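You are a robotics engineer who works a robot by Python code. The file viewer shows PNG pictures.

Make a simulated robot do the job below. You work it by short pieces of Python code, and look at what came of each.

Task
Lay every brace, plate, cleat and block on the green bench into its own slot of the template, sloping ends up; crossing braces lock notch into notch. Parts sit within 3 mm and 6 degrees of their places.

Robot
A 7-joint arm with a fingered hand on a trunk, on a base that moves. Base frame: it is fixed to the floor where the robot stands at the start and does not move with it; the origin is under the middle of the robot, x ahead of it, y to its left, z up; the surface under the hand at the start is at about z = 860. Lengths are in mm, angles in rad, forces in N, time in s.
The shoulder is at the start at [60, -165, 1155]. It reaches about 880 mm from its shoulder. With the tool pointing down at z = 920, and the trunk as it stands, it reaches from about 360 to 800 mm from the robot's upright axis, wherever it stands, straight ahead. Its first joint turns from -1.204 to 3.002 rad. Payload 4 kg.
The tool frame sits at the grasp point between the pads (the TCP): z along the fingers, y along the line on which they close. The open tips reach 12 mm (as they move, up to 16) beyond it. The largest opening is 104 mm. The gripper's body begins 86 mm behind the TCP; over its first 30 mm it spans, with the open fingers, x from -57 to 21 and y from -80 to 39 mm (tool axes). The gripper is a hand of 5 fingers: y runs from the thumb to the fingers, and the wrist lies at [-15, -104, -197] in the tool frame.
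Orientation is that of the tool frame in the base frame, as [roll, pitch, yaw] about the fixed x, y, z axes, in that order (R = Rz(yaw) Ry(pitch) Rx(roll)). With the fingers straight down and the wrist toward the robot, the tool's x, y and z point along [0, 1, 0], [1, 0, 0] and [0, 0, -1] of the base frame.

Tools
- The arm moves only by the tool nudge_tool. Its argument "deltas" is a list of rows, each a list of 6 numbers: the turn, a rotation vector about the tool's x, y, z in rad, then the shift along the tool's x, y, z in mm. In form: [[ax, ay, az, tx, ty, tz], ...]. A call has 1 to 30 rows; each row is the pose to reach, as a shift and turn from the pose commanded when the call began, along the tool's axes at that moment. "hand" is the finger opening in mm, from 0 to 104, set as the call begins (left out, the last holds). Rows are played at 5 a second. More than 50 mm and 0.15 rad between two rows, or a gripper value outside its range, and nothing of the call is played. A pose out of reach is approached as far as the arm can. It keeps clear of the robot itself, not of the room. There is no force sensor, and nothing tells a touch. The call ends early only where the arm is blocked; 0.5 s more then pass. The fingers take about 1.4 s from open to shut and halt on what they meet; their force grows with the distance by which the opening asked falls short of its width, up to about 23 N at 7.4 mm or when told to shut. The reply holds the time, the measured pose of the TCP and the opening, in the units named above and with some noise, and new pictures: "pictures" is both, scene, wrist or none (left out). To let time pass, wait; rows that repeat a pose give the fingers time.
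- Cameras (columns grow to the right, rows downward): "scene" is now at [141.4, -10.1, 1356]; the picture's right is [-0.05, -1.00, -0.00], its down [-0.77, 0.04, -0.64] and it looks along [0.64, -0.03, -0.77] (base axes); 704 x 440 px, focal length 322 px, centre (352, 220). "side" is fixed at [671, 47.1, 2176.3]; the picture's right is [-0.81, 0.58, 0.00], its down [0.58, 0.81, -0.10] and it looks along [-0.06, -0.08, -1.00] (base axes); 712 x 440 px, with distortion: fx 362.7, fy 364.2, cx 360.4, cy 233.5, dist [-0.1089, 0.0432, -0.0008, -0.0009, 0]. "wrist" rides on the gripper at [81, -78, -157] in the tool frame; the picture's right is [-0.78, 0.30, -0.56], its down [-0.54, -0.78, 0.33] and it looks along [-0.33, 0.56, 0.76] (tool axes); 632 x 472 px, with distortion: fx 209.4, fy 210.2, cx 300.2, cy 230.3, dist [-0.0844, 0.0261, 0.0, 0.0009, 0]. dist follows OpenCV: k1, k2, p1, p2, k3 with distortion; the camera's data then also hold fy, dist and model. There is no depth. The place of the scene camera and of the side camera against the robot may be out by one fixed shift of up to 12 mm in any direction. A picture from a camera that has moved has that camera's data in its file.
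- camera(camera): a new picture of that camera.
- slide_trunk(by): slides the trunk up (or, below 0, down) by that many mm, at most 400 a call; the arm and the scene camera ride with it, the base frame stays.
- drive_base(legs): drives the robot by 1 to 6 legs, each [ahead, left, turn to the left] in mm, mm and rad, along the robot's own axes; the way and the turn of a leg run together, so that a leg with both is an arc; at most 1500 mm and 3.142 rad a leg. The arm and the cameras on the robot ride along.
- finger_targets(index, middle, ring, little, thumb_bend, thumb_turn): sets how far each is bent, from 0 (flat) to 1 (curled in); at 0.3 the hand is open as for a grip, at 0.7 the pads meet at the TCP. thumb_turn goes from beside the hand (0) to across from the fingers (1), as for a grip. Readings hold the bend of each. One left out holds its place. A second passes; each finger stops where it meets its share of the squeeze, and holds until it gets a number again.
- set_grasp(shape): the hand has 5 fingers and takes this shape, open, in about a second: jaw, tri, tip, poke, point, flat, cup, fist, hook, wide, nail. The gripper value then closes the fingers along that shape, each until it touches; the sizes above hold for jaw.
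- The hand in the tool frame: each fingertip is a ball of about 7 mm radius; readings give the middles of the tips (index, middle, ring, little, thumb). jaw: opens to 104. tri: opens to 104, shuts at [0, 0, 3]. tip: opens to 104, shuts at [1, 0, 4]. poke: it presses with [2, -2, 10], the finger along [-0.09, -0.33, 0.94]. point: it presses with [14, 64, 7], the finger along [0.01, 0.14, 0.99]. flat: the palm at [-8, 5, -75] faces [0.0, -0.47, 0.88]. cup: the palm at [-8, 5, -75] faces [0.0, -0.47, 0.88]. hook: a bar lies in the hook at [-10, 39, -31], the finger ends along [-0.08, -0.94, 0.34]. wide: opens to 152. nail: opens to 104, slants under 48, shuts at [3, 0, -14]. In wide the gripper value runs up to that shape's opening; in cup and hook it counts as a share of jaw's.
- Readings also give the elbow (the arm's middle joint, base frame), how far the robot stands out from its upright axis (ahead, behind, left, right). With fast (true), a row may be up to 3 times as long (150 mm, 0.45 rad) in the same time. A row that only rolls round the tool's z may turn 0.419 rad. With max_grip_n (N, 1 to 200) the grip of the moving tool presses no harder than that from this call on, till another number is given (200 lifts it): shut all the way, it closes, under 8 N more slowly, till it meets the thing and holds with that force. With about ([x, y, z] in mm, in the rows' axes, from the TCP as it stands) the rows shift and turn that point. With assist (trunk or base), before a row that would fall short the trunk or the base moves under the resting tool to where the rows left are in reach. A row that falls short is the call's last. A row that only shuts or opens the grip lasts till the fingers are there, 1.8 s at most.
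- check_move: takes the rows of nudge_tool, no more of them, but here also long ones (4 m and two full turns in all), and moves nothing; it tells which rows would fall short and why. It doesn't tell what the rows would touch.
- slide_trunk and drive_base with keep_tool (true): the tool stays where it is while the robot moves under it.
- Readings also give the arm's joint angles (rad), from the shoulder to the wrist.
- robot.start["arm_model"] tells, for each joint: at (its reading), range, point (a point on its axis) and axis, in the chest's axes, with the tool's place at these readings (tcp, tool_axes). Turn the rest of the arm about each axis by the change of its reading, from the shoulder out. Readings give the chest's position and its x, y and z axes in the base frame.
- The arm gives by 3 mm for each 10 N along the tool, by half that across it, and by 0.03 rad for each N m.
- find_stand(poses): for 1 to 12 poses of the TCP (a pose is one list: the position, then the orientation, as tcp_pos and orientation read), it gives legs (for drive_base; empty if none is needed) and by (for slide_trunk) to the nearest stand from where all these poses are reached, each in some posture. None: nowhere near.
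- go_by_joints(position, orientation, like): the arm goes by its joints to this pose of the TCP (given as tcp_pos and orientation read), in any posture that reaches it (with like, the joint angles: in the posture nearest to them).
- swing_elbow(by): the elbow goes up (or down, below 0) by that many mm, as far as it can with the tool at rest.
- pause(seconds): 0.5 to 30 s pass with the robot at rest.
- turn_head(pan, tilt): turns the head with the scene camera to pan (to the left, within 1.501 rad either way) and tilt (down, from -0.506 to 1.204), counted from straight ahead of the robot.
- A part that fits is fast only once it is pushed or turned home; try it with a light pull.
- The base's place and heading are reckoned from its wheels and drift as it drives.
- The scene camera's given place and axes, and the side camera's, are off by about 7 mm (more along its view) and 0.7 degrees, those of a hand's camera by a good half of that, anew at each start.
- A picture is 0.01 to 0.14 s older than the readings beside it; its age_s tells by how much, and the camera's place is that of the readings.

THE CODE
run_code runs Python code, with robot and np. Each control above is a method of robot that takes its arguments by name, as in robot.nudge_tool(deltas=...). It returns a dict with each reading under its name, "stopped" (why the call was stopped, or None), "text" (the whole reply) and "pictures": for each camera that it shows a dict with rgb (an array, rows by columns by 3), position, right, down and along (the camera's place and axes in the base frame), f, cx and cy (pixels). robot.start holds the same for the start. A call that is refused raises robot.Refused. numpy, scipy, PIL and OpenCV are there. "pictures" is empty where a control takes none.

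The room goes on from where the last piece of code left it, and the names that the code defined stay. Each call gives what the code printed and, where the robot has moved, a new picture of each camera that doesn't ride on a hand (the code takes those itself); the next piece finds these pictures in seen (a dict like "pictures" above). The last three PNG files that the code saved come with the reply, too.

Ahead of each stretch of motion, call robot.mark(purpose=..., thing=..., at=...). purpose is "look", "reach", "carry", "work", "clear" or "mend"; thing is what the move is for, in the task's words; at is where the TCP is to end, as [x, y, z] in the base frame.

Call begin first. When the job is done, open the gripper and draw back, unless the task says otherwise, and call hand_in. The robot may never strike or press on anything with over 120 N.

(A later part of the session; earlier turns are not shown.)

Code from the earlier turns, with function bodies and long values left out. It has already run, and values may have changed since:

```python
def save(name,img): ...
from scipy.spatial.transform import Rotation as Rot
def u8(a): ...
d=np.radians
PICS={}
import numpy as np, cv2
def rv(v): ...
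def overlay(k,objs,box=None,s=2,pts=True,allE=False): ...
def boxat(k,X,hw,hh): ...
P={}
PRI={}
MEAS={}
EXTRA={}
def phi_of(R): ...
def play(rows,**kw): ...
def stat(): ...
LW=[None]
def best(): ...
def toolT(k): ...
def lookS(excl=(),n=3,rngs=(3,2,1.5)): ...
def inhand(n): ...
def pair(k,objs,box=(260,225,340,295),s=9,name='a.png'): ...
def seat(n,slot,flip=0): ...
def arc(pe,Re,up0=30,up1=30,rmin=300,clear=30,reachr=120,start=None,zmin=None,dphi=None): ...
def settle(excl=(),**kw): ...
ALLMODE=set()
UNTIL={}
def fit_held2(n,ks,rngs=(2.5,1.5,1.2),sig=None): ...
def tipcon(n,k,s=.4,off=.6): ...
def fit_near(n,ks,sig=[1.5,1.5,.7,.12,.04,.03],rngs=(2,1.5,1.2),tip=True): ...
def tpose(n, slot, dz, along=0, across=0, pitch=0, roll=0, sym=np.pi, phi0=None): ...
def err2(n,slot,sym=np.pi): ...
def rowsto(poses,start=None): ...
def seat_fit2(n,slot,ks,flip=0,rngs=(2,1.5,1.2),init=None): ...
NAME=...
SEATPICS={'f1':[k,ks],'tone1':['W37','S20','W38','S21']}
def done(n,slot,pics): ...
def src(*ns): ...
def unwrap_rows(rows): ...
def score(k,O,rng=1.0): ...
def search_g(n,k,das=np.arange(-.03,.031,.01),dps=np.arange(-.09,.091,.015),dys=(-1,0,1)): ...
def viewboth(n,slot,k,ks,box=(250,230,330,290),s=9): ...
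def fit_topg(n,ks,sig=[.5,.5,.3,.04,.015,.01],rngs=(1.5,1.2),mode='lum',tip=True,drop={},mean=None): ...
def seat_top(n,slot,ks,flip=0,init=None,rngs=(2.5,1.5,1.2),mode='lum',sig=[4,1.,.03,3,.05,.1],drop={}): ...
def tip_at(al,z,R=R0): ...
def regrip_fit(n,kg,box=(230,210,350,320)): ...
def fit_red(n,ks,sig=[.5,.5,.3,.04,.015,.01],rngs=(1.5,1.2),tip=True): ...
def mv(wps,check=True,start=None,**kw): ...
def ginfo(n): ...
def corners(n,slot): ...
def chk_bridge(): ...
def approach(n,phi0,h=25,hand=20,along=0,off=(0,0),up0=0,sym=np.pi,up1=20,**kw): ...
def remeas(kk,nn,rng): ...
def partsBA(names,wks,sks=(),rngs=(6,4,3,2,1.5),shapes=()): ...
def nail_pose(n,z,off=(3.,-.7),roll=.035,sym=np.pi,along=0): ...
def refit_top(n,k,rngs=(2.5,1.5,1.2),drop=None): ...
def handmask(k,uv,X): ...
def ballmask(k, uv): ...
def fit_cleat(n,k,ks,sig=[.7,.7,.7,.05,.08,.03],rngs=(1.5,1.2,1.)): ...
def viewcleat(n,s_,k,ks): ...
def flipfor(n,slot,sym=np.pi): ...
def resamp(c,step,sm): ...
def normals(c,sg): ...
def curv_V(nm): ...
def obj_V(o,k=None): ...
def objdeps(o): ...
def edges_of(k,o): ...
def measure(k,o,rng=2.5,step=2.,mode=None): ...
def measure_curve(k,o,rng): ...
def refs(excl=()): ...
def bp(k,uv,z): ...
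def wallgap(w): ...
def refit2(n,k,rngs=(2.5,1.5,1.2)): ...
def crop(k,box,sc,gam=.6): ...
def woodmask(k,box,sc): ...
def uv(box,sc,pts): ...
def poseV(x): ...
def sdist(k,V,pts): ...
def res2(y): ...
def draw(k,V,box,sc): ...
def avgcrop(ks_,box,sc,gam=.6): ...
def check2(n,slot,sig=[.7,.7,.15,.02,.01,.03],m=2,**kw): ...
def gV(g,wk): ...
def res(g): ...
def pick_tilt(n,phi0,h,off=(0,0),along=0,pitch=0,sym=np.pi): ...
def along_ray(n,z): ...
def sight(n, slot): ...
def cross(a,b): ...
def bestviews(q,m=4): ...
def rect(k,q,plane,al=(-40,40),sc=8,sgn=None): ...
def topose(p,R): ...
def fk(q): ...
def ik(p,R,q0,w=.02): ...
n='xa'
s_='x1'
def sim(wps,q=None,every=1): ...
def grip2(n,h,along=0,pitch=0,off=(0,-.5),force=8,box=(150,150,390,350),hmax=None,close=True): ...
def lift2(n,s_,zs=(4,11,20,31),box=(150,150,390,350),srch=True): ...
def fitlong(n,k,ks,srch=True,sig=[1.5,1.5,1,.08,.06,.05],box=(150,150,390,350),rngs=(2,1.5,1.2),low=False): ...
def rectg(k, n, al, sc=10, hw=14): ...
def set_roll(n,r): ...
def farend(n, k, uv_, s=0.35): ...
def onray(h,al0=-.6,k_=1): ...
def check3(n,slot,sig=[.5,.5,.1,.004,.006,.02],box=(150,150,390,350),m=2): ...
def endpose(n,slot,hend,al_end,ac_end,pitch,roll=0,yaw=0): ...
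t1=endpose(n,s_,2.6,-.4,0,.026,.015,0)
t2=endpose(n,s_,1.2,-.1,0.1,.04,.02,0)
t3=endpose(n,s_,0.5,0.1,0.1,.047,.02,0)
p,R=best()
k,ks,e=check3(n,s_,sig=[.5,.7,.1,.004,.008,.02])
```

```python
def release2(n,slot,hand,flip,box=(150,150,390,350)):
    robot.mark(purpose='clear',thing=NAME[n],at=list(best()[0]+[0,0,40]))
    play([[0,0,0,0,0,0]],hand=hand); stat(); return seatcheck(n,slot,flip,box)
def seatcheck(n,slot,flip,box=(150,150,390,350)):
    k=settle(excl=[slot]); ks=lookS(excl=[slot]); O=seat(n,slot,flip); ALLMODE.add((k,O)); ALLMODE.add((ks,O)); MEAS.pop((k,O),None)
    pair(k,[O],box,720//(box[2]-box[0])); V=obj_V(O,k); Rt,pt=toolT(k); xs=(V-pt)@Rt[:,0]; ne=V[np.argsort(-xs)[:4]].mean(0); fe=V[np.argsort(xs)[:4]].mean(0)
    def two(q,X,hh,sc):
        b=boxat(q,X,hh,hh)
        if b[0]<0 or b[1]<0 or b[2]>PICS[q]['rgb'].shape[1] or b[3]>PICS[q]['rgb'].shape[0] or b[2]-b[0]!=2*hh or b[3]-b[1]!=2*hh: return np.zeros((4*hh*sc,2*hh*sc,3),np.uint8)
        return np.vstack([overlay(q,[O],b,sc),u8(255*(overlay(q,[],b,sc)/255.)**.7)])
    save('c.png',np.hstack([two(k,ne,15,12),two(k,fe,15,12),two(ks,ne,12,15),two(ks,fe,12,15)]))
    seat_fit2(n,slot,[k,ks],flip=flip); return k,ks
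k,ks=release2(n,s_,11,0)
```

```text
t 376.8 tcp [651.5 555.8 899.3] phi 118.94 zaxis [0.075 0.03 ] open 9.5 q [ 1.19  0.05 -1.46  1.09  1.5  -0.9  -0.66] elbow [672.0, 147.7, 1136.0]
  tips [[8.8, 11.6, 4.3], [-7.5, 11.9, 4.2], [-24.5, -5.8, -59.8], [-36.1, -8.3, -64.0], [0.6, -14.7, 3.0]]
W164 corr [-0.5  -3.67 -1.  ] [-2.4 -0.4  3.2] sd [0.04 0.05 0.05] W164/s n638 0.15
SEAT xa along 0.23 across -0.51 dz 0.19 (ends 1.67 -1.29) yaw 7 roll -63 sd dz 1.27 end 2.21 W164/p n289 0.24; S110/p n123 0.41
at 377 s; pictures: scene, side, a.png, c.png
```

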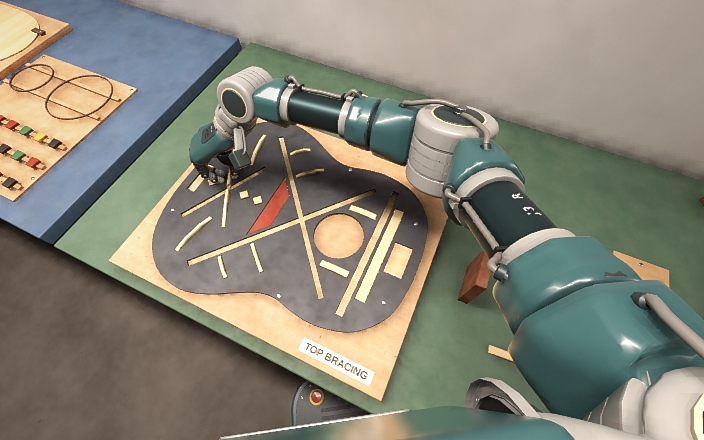

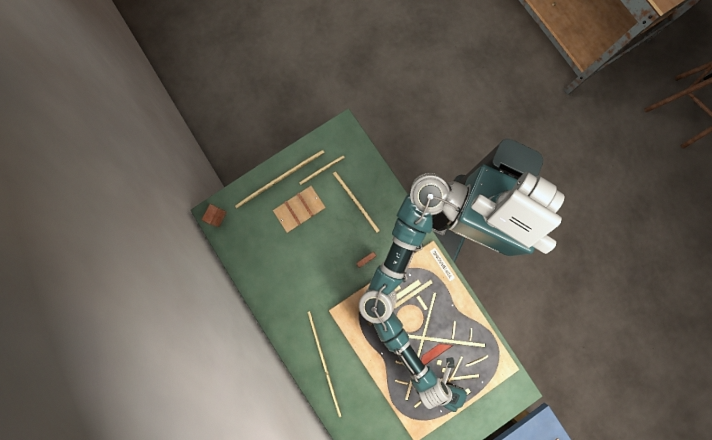

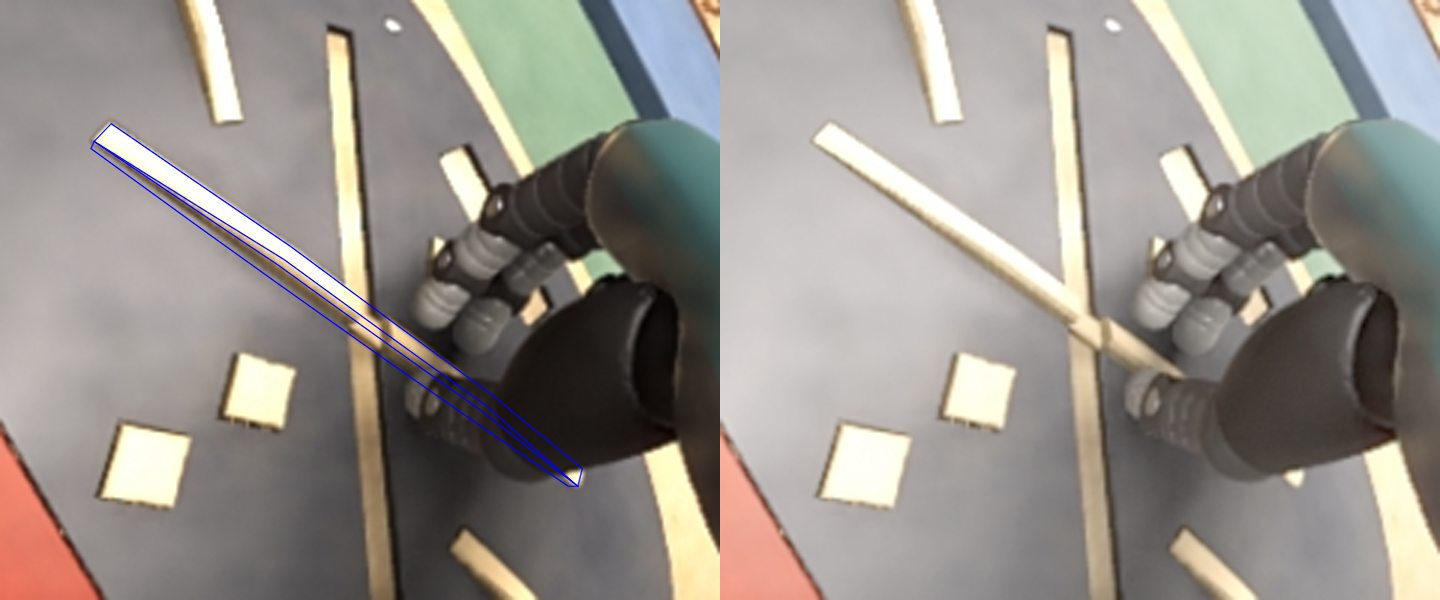

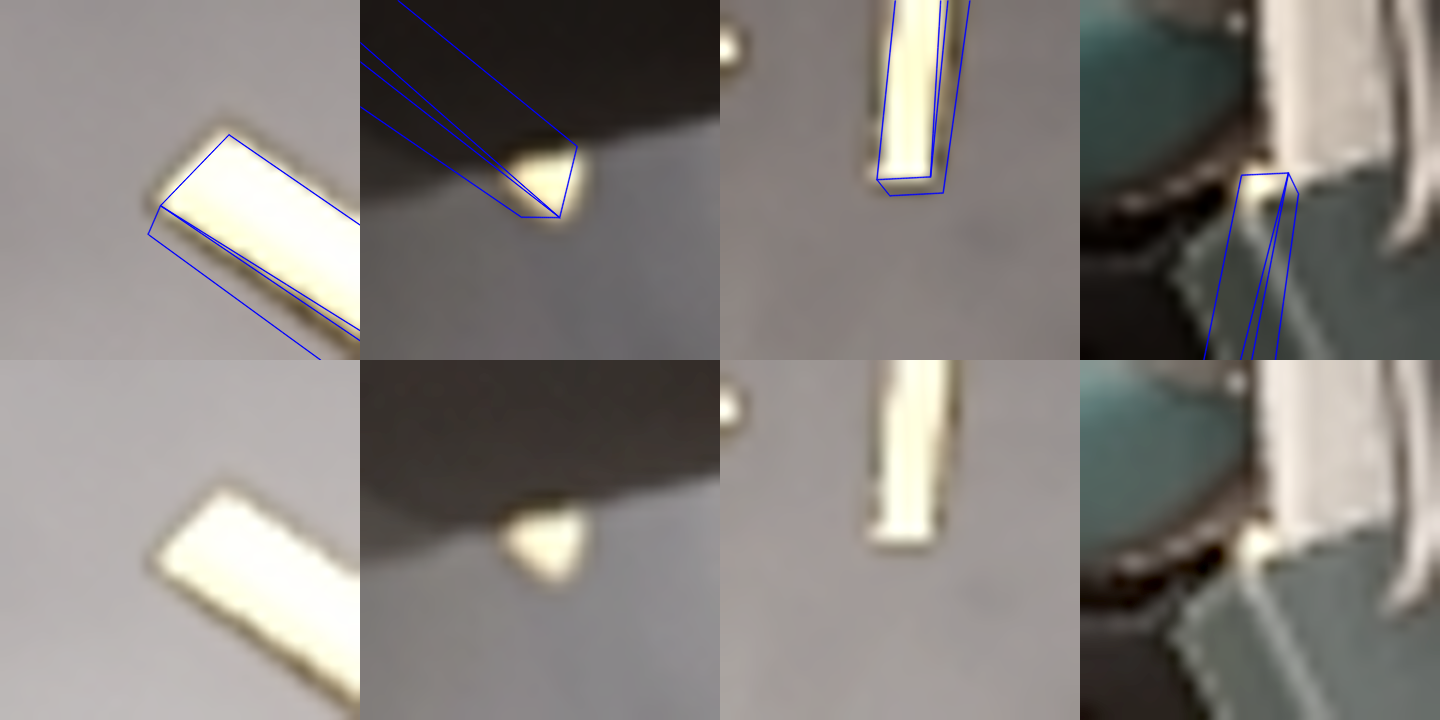

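```python
done(n,s_,[k,ks]); 
n='xb'; s_='x2'
pe,Re=pick_tilt(n,d(87),30,along=20); print(pe,np.degrees(phi_of(Re)))
wp=arc(pe,Re,up0=24,up1=18); print(wallgap(wp)); q=sim(wp,every=1)
print(robot.check_move(deltas=unwrap_rows(rowsto(wp+[(pe-[0,0,17],Re)])).tolist())['text'][:300]); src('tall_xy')
```

```text
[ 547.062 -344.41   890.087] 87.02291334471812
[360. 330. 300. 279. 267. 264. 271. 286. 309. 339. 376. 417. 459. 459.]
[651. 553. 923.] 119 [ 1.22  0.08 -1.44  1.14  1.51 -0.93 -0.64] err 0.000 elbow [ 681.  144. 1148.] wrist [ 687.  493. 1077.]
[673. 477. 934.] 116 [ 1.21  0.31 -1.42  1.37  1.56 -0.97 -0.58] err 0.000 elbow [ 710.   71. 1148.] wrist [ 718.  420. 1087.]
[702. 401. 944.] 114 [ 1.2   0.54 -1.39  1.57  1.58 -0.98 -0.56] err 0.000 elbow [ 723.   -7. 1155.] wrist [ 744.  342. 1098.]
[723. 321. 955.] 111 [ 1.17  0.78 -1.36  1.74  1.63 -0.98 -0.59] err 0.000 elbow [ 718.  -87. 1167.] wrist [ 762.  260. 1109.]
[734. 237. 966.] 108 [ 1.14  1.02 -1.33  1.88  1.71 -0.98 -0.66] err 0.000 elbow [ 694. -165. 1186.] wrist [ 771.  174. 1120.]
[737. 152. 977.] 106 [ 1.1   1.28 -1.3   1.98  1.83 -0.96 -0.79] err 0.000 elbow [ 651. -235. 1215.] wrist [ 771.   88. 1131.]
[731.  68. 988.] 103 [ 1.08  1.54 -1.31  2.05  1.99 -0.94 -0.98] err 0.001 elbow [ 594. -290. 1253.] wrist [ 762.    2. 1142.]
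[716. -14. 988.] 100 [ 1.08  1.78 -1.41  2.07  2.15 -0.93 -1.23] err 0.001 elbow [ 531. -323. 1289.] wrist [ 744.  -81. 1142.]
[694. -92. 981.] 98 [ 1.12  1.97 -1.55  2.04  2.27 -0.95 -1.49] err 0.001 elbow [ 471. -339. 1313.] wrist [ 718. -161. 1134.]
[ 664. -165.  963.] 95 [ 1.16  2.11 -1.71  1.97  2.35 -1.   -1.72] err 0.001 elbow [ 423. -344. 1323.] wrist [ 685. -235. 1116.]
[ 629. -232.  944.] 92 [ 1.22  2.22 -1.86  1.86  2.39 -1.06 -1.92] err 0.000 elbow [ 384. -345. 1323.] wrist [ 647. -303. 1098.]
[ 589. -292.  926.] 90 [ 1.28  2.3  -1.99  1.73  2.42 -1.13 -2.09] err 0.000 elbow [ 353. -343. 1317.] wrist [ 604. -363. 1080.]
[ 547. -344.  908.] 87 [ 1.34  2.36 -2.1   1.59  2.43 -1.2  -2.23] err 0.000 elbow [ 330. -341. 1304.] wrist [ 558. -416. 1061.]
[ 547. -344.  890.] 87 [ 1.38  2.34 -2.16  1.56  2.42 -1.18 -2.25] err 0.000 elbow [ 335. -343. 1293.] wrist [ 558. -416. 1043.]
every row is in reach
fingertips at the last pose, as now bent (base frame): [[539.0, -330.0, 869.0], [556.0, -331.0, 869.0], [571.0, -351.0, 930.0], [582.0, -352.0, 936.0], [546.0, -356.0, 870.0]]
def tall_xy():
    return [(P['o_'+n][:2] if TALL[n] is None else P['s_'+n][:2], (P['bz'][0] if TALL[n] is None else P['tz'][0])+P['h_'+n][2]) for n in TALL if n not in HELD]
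at 377 s; pictures: scene, side
```

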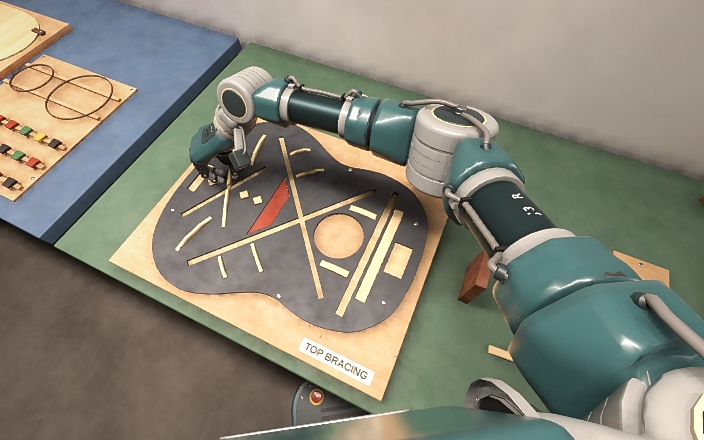

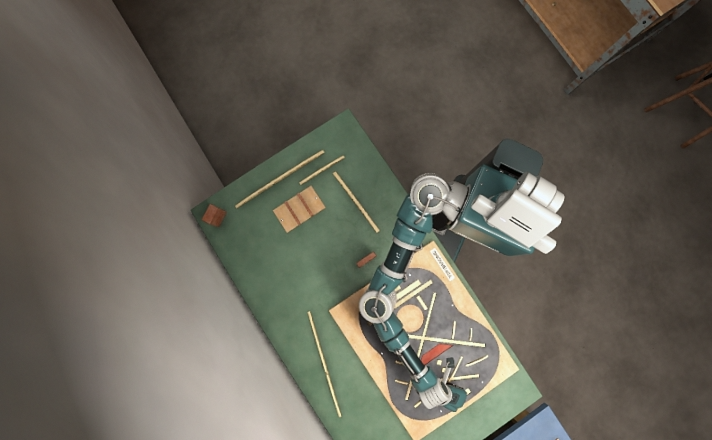

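```python
robot.mark(purpose='reach',thing=NAME[n],at=list(pe-[0,0,16]))
mv(wp,hand=18); stat(); k=settle(excl=[n]); UNTIL[n]=list(PICS); o0=P['o_'+n].copy(); PRI['o_'+n][0][:]=o0; PRI['o_'+n][1][:3]=[1.5,1.5,.02]; refit2(n,k); print('off',(best()[0]-pe).round(2))
pair(k,[('p',n)],(150,150,390,350),3)
ks=lookS(excl=[n]); seat_fit2('xa','x1',SEATPICS['xa']+[ks]); save('b.png',crop(ks,(160,120,310,250),7,.8))
```

```text
30 rows
t 384.4 tcp [ 545.1 -342.5  890.8] phi 87.12 zaxis [0.006 0.007] open 16.3 q [ 1.32  2.34 -2.14  1.61  2.46 -1.14 -2.27] elbow [337.6, -348.3, 1302.3]
  tips [[9.0, 16.7, 4.0], [-8.6, 16.1, 4.1], [-24.8, -6.9, -55.2], [-36.9, -8.5, -61.2], [0.8, -17.7, 2.7]]
W165 corr [-0.88 -2.92 -0.55] [-3.5 -1.5  0.1] sd [0.12 0.06 0.3 ] W165/p n463 0.35; W165/s n72 0.69
refit xb [ 1.06  -0.53  -0.003] W165/p n178 0.28
off [-2.07  0.03 -0.68]
SEAT xa along 0.16 across -0.10 dz 0.83 (ends 1.97 -0.31) yaw 5 roll -56 sd dz 0.85 end 1.42 W164/p n286 0.21; S110/p n119 0.40; S111/p n157 0.47
at 385 s; pictures: scene, side, a.png, b.png
```

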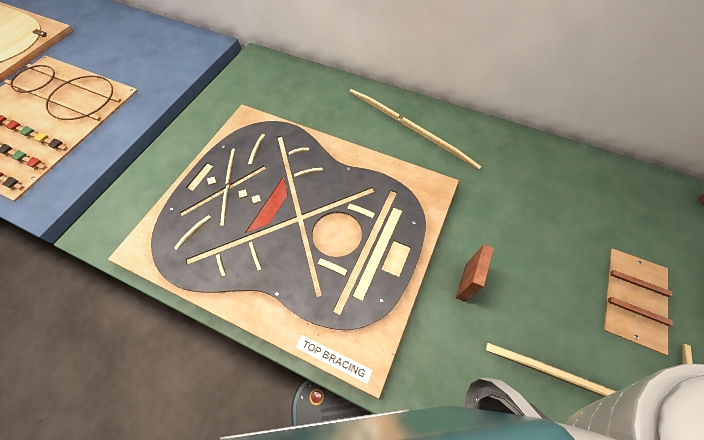

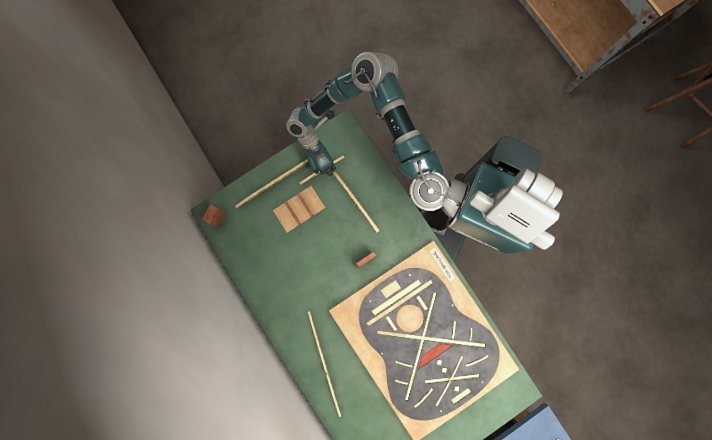

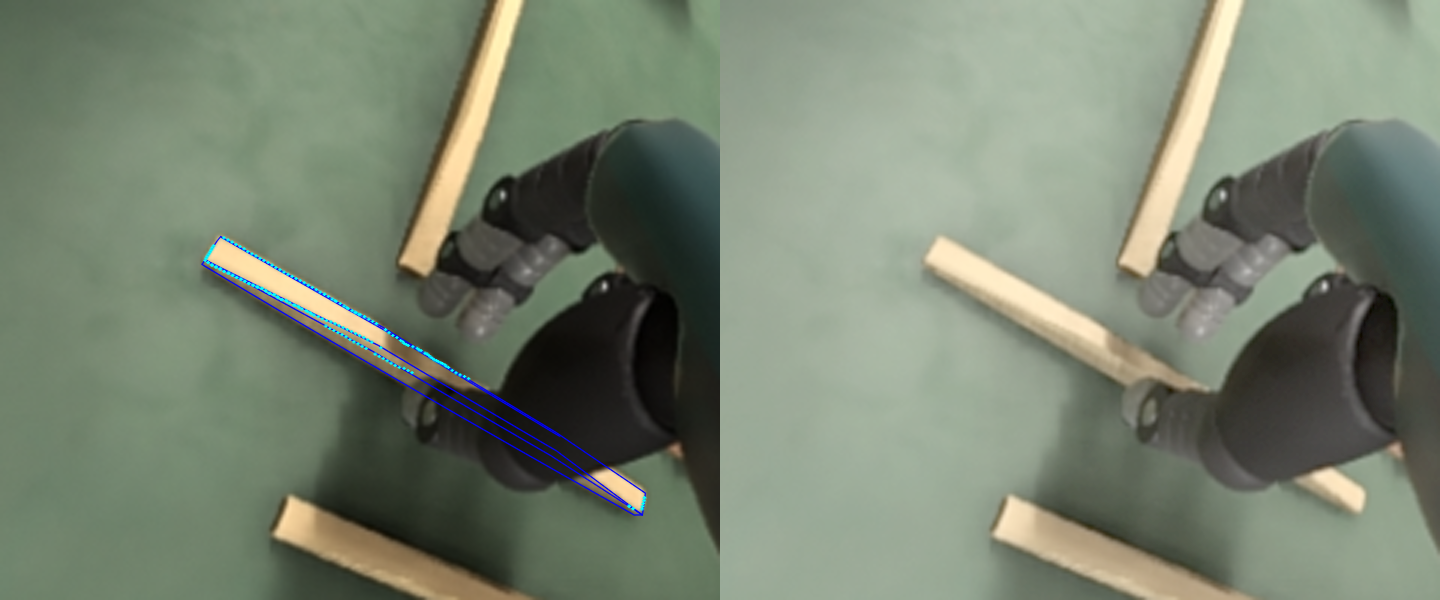

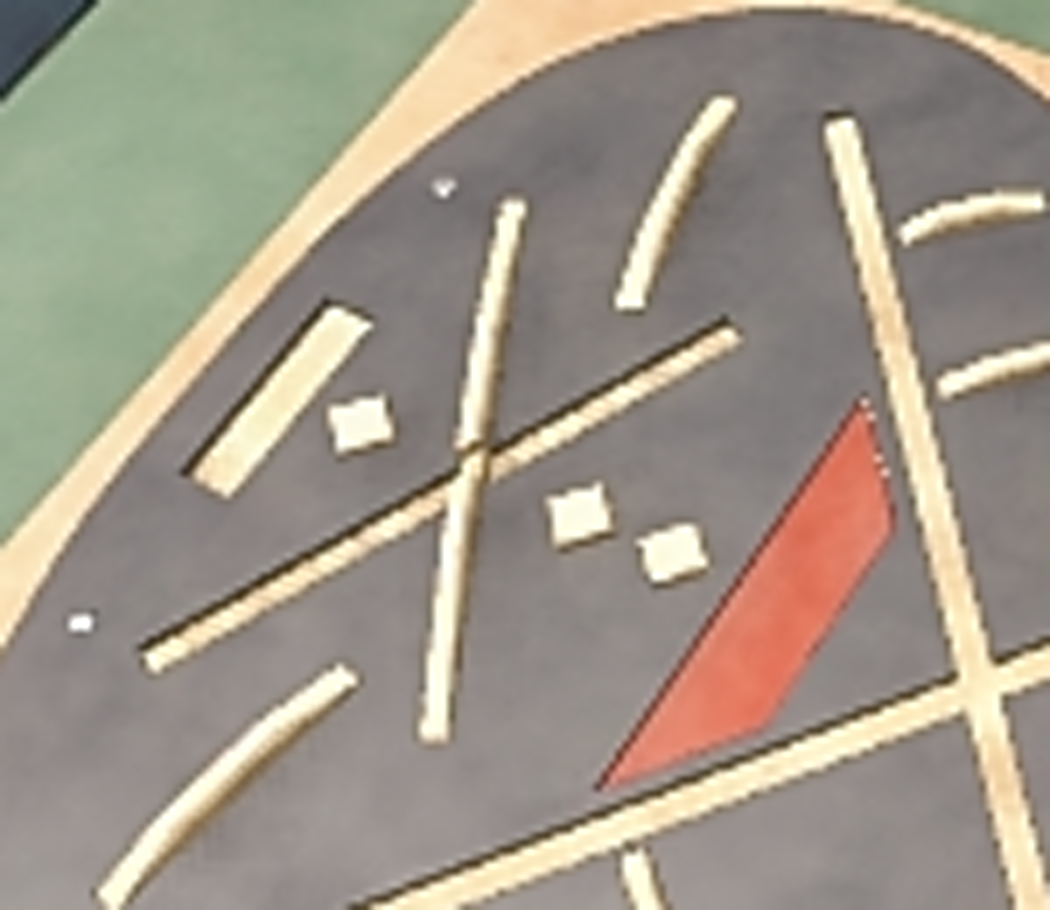

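```python
kg=grip2(n,13.0,along=19.5,box=(190,190,400,350))
```

```text
4 rows
W166 corr [-0.92 -2.78 -0.13] [-1.8 -1.3  1.1] sd [0.12 0.06 0.28] W166/p n443 0.39; W166/s n68 0.76
refit xb [-0.171 -0.009  0.001] W166/p n227 0.29
off [ 1.1   0.52 -0.2 ] sag [0.  0.8 0.7]
t 387.8 tcp [ 550.  -340.5  873.4] phi 86.61 zaxis [-0.    -0.004] open 4.5 q [ 1.35  2.31 -2.19  1.58  2.46 -1.11 -2.26] elbow [345.1, -348.0, 1296.8]
  tips [[9.1, 9.4, 4.0], [-8.4, 9.8, 4.1], [-25.8, -6.9, -60.6], [-35.9, -8.0, -66.2], [0.5, -10.7, 2.5]]
sag [-0.3  0.4  1. ]
W167 corr [-0.97 -2.84 -0.23] [-1.8 -1.4  0.9] sd [0.12 0.06 0.28] W167/p n445 0.36; W167/s n72 1.01
[[155.734  -0.024   1.5  ]
 [142.966  -0.036   0.75 ]
 [129.847  -0.012   2.25 ]
 [125.559  -0.03    0.75 ]]
refit xb [ 0.04  -0.292 -0.004] W167/p n199 0.26
in hand [-18.466   0.205  12.777] [-3.136 -0.003 -3.115]
at 388 s; pictures: scene, side, b.png
```

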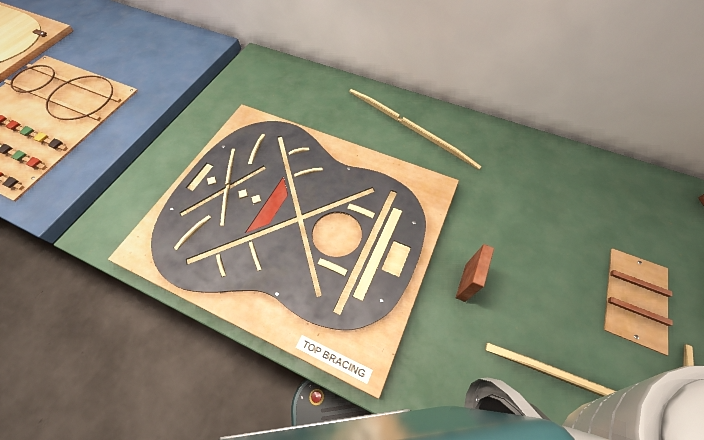

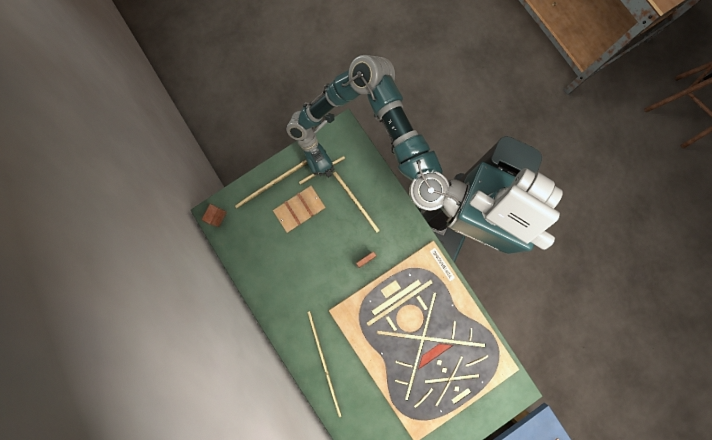

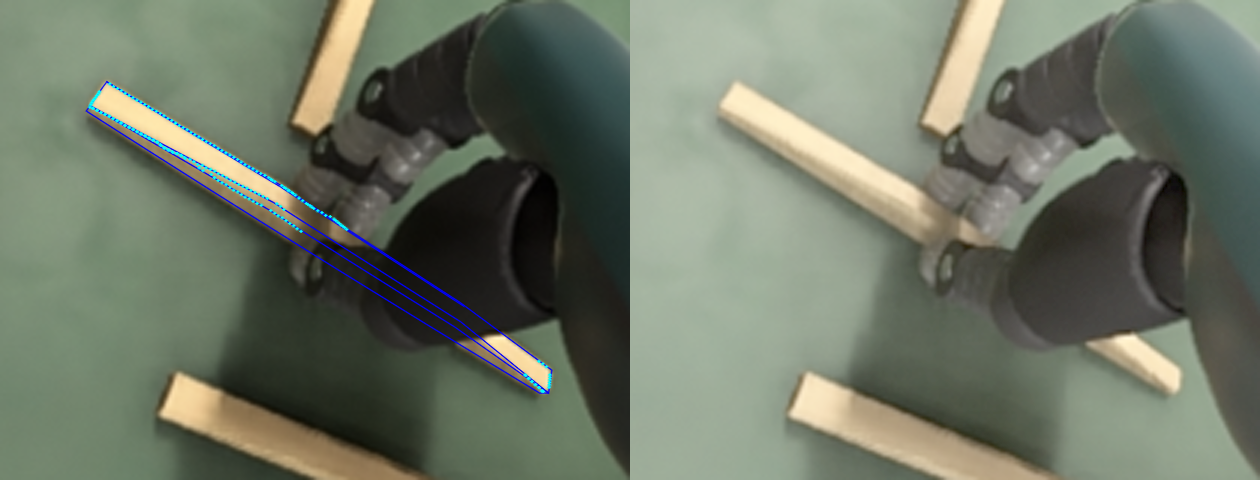

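```python
robot.mark(purpose='carry',thing=NAME[n],at=[*P['s_'+s_][:2],895])
p,R=best(); play(rowsto([(p+[0,0,z],R) for z in (4,11,20,31)])); stat()
k=settle()
def srch_g(n,ks_,da=.06,dp=.045):
    g0=P['g_'+n].copy(); Rg,tg=inhand(n); piv=tg-Rg[:,0]*(tg@Rg[:,0]); res=[]
    for a in np.arange(-da,da+.001,.01):
        for b in np.arange(-dp,dp+.001,.015):
            for dy in (-1,0,1):
                Q=rv(np.array([0,b,a])); P['g_'+n][:3]=piv+Q@(tg-piv)+[0,dy,0]; P['g_'+n][3:]=Rot.from_matrix(Q@rv(g0[3:])).as_rotvec()
                res.append((sum(score(q,('g',n)) for q in ks_),a,b,dy,P['g_'+n].copy()))
    res.sort(key=lambda a:-a[0]); print(np.round([r[:4] for r in res[:4]],3)); P['g_'+n][:]=res[0][4]
srch_g(n,[k]); tipcon(n,k,s=.7); fit_held2(n,[k],sig=[1,1.5,.7,.06,.04,.05]); EXTRA.pop(('tipcon',n)); pair(k,[('g',n)],(190,190,400,350),3)
save('b.png',np.vstack([rectg(q,n,(0,110)) for q in (kg,k)]))
```

```text
t 389.2 tcp [ 549.7 -342.3  904.4] phi 86.61 zaxis [-0.    -0.004] open 4.6 q [ 1.29  2.35 -2.1   1.63  2.46 -1.14 -2.23] elbow [338.5, -342.0, 1314.5]
  tips [[9.1, 9.4, 4.0], [-8.4, 9.8, 4.1], [-25.2, -4.8, -66.0], [-37.1, -4.8, -70.8], [0.5, -10.7, 2.5]]
W168 corr [-1.16 -1.46 -0.68] [ 0.1 -2.2  1.4] sd [0.12 0.06 0.33] W168/p n426 0.34; W168/s n99 0.38
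[[150.3     0.03   -0.045   0.   ]
 [147.54    0.      0.015   0.   ]
 [145.915   0.02   -0.03    0.   ]
 [138.997   0.01   -0.015   0.   ]]
in hand [-18.43  -0.67  11.99] rot [26. -5. 39.] sd [0.13 0.37 0.59] [12. 16.  9.] W168/g n214 0.18
at 390 s; pictures: scene, side, a.png, b.png
```

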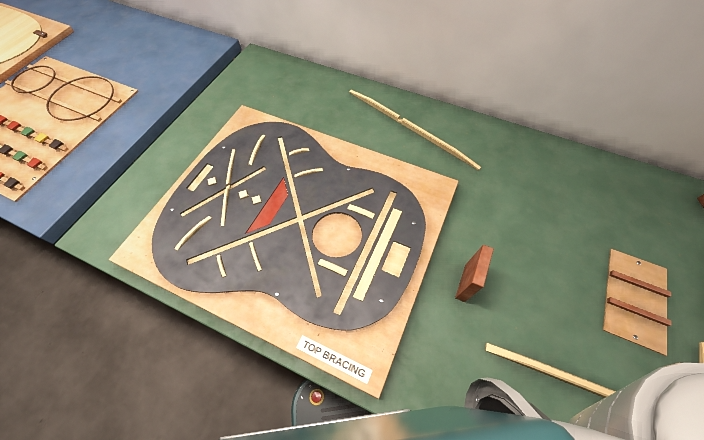

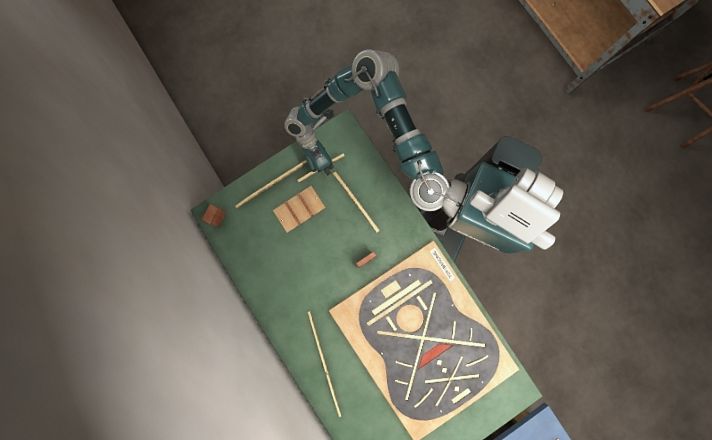

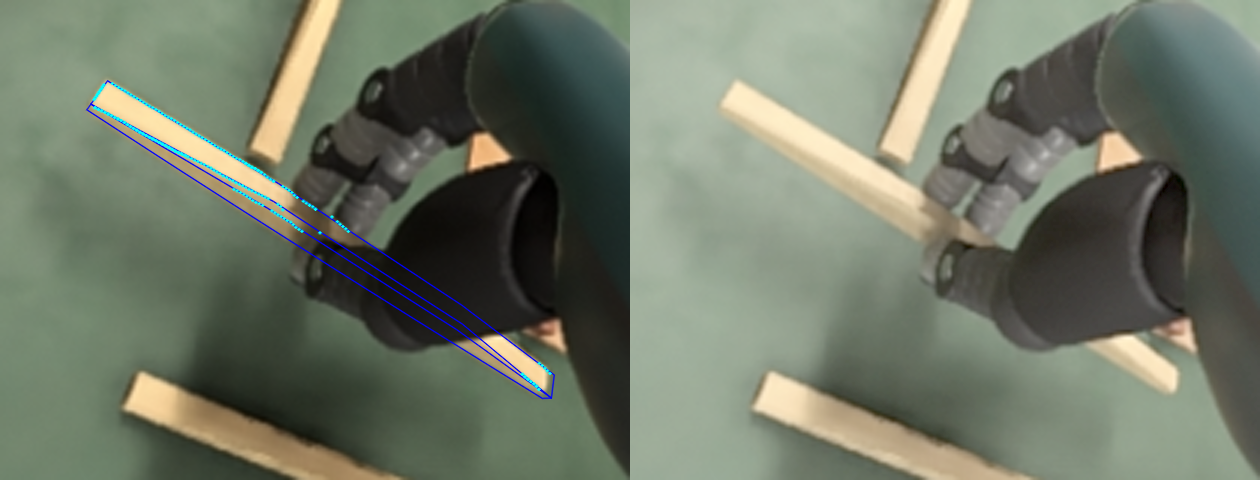

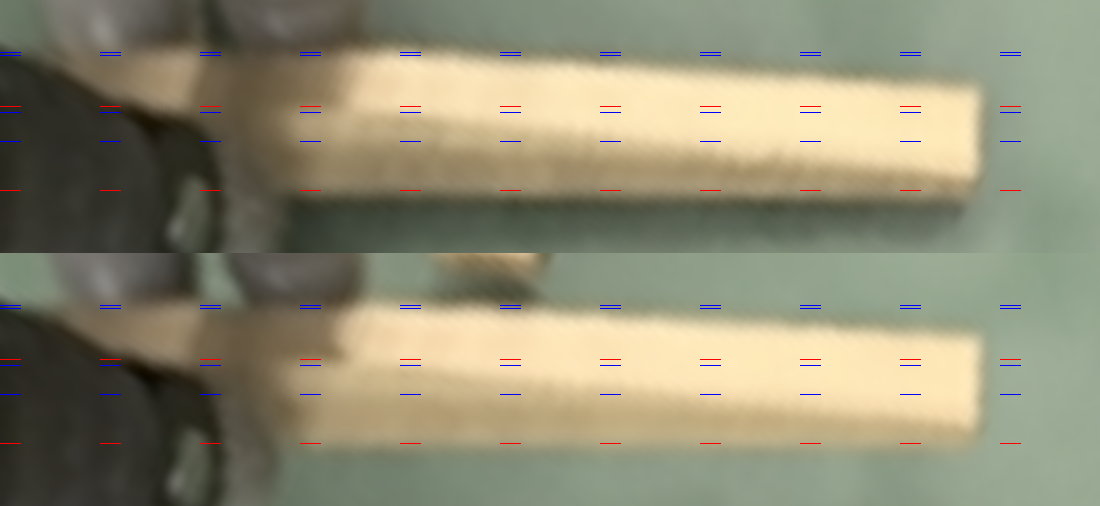

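```python
P['g_'+n][:]=[-18.466,.205,12.777,0,0,0]; fit_held2(n,[k],rngs=(1.5,1.2),sig=[.5,.7,.2,.004,.004,.02])
PIT=.04; ROL=0
pe,Re=tpose(n,s_,12.7+13,0,0,PIT*.5,ROL,phi0=d(60)); print(pe,np.degrees(phi_of(Re)))
wp=arc(pe,Re,up0=0,up1=12,zmin=940,clear=48,reachr=150); assert wallgap(wp).min()>30; print(np.array([w[0] for w in wp]).round())
mv(wp); stat()
k=settle(excl=[s_]); ks=lookS(excl=[s_]); fitlong(n,k,ks,srch=False,sig=[.5,.7,.4,.01,.015,.02],rngs=(2,1.5,1.2),low=True,box=(190,190,400,350)); e=err2(n,s_)
```

```text
in hand [-18.46   0.2   12.97] rot [-3.  8. 30.] sd [0.12 0.12 0.19] [4. 3. 2.] W168/g n221 0.24
[606.91  552.575 917.745] 61.665485439540284
[[ 597. -286.  940.]
 [ 639. -220.  965.]
 [ 676. -147.  990.]
 [ 704.  -69. 1006.]
 [ 724.   15. 1006.]
 [ 735.  100. 1006.]
 [ 735.  187.  993.]
 [ 726.  271.  981.]
 [ 707.  352.  968.]
 [ 679.  428.  955.]
 [ 644.  496.  942.]
 [ 607.  553.  930.]
 [ 607.  553.  918.]]
30 rows
t 396.8 tcp [610.7 555.  918. ] phi 61.33 zaxis [ 0.018 -0.013] open 4.1 q [ 0.93 -0.02 -1.23  1.45  0.43 -1.31  0.74] elbow [627.0, 145.3, 1062.6]
  tips [[8.0, 9.8, 3.4], [-7.7, 9.5, 3.8], [-25.2, -4.8, -66.0], [-37.1, -4.8, -70.8], [-1.4, -10.6, 2.8]]
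W169 corr [-1.17 -2.26 -0.86] [1.  0.3 1.7] sd [0.07 0.06 0.07] W169/s n520 0.08
in hand [-18.49   0.36  13.32] rot [ -7.  30. -13.] sd [0.42 0.17 0.24] [8. 4. 2.] W169/g n226 0.28; S112/g n102 0.34
ERR along -2.74 across 1.61 (ends +-2.19/-5.41) h 25.11 (ends 25.90/24.33) yaw -38.7 pitch -8 roll -2
at 397 s; pictures: scene, side, a.png, c.png
```

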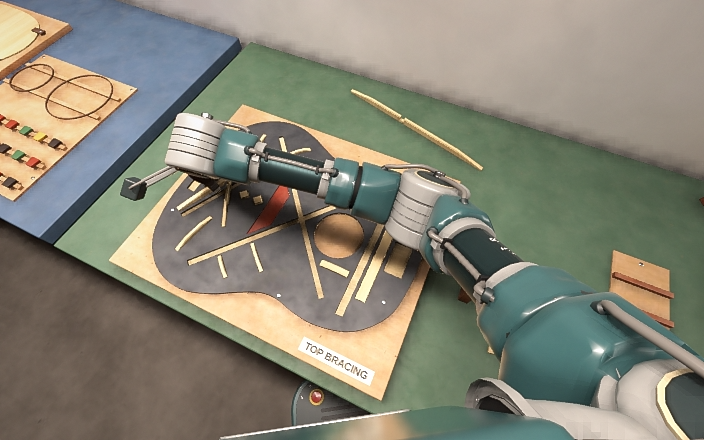

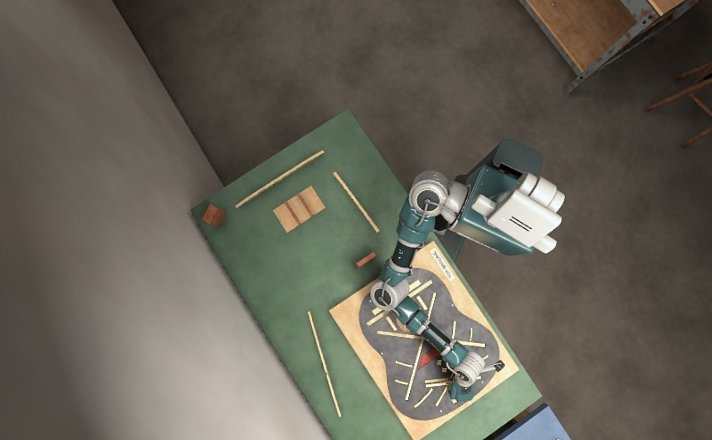

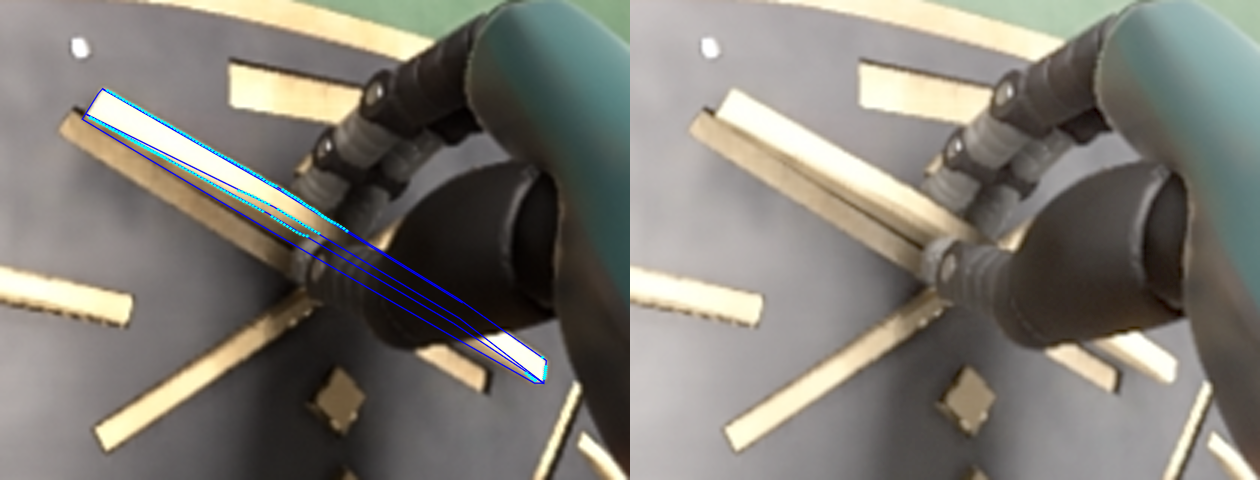

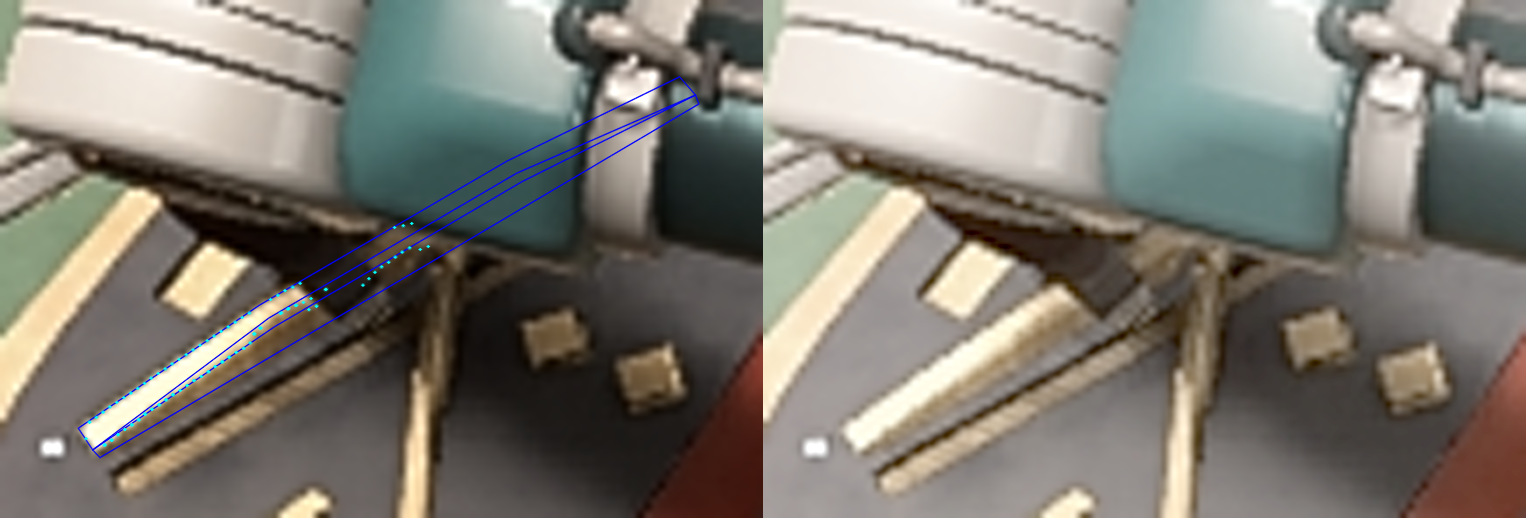

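```python
PIT=.04
p,R=best(); t2=endpose(n,s_,6.8,0,-.8,PIT,.02,-.008); w=Rot.from_matrix(R.T@t2[1]).as_rotvec(); print(t2[0]-p,w)
play(rowsto([(p+(t2[0]-p)*[a,a,b],R@rv(a*w)) for a,b in ((.5,.15),(.9,.4),(1,.65),(1,.87),(1,1))])); stat()
BX=(190,190,400,350)
k,ks,e=check3(n,s_,sig=[.5,.7,.2,.006,.01,.03],box=BX)
```

```text
[ -3.354   1.053 -15.321] [ 0.023 -0.048  0.031]
t 398.5 tcp [609.2 556.3 904.4] phi 59.38 zaxis [ 0.05  -0.062] open 4.1 q [ 1.04 -0.03 -1.4   1.4   0.49 -1.3   0.88] elbow [640.8, 157.6, 1088.5]
  tips [[8.0, 9.8, 3.4], [-7.7, 9.5, 3.8], [-25.2, -4.8, -66.0], [-37.1, -4.8, -70.8], [-1.4, -10.6, 2.8]]
W170 corr [-2.52 -1.9  -0.27] [0.3 0.8 2.4] sd [0.06 0.05 0.07] W170/s n526 0.11
W171 corr [-2.51 -1.9  -0.3 ] [0.3 0.8 2.4] sd [0.06 0.05 0.07] W171/s n536 0.11
in hand [-19.18   0.31  13.14] rot [ -3.  41. -18.] sd [0.4  0.13 0.19] [5. 4. 2.] W170/g n237 0.22; W171/g n238 0.22
ERR along -1.23 across 0.16 (ends +-1.01/-1.33) h 11.72 (ends 8.80/14.63) yaw -11.9 pitch 30 roll 24
dg [-0.682 -0.053 -0.177  0.003  0.011 -0.005] sag [ 1.  -0.2  1.4]
at 399 s; pictures: scene, side, a.png, c.png
```

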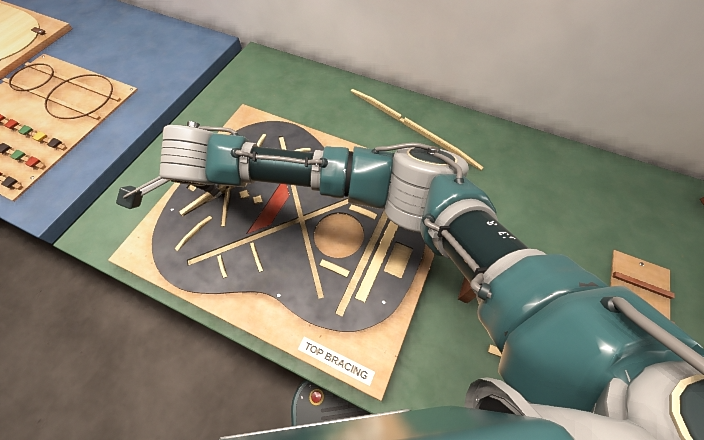

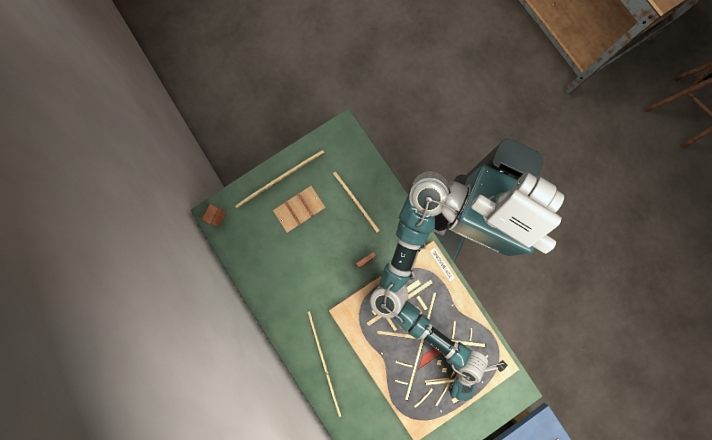

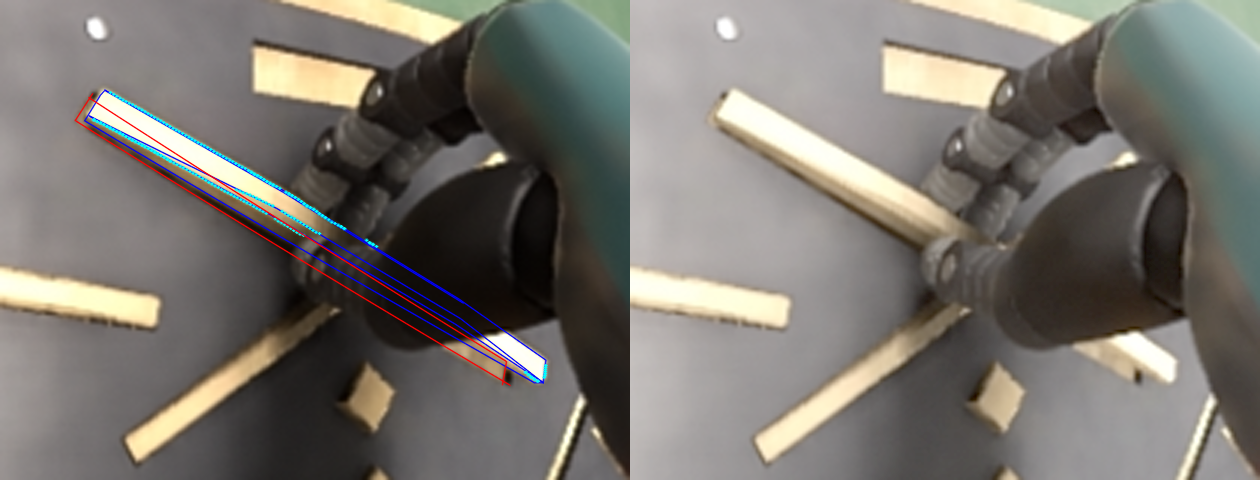

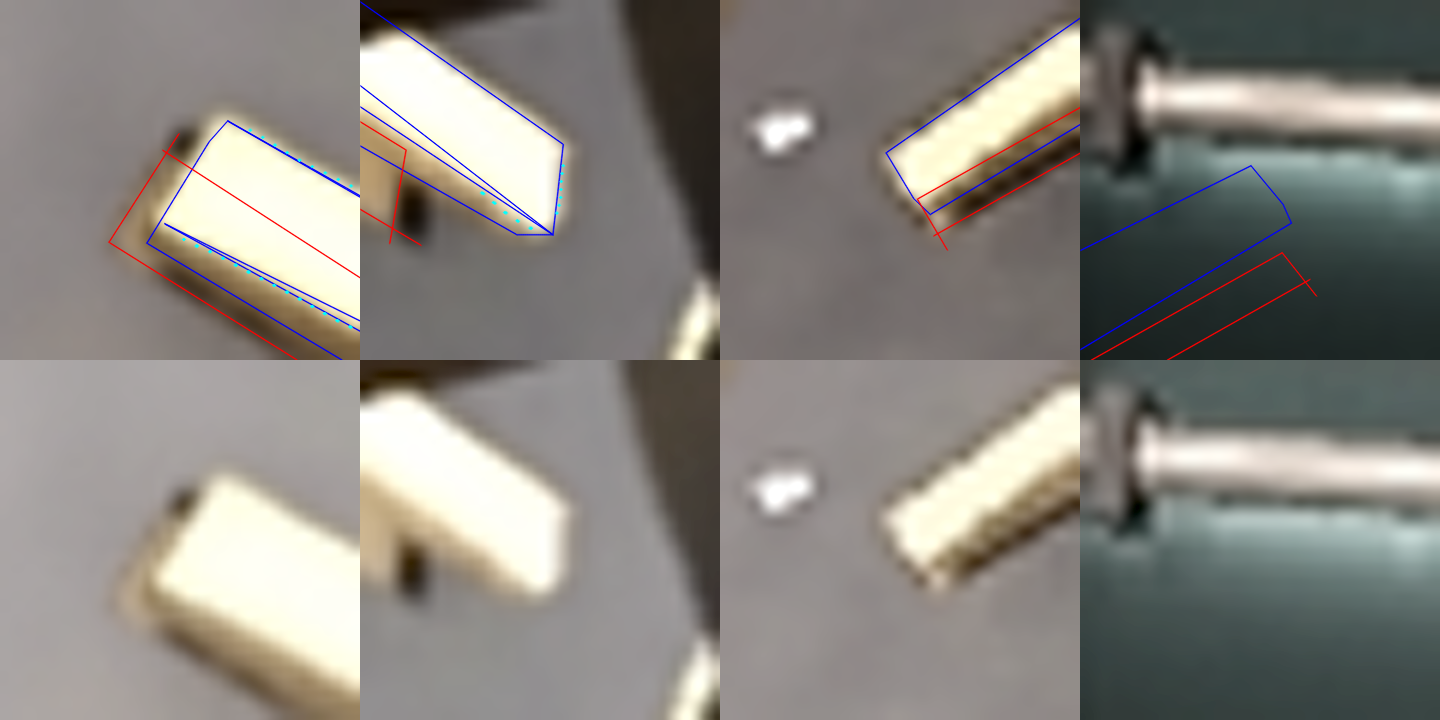

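```python
P['g_'+n][0]=-18.5
fit_near(n,[k,LW[0],ks],sig=[.1,.7,.3,.006,.015,.03],rngs=(1.5,1.2),tip=False); e=err2(n,s_); print(sight(n,s_))
pair(k,[('g',n),('s',s_)],(205,210,245,245),18,'a.png')
pair(ks,[('g',n),('s',s_)],(172,172,242,222),11,'c.png')
```

```text
in hand [-18.53   0.27  13.14] rot [ -2.  35. -16.] sd [0.1  0.14 0.21] [5. 3. 1.] W170/g n239 0.23; W171/g n239 0.22; S113/g n93 0.44
ERR along -0.58 across 0.13 (ends +-0.80/-1.06) h 11.68 (ends 8.18/15.17) yaw -9.5 pitch 36 roll 25
[-0.083  0.429]
at 399 s; pictures: a.png, c.png
```

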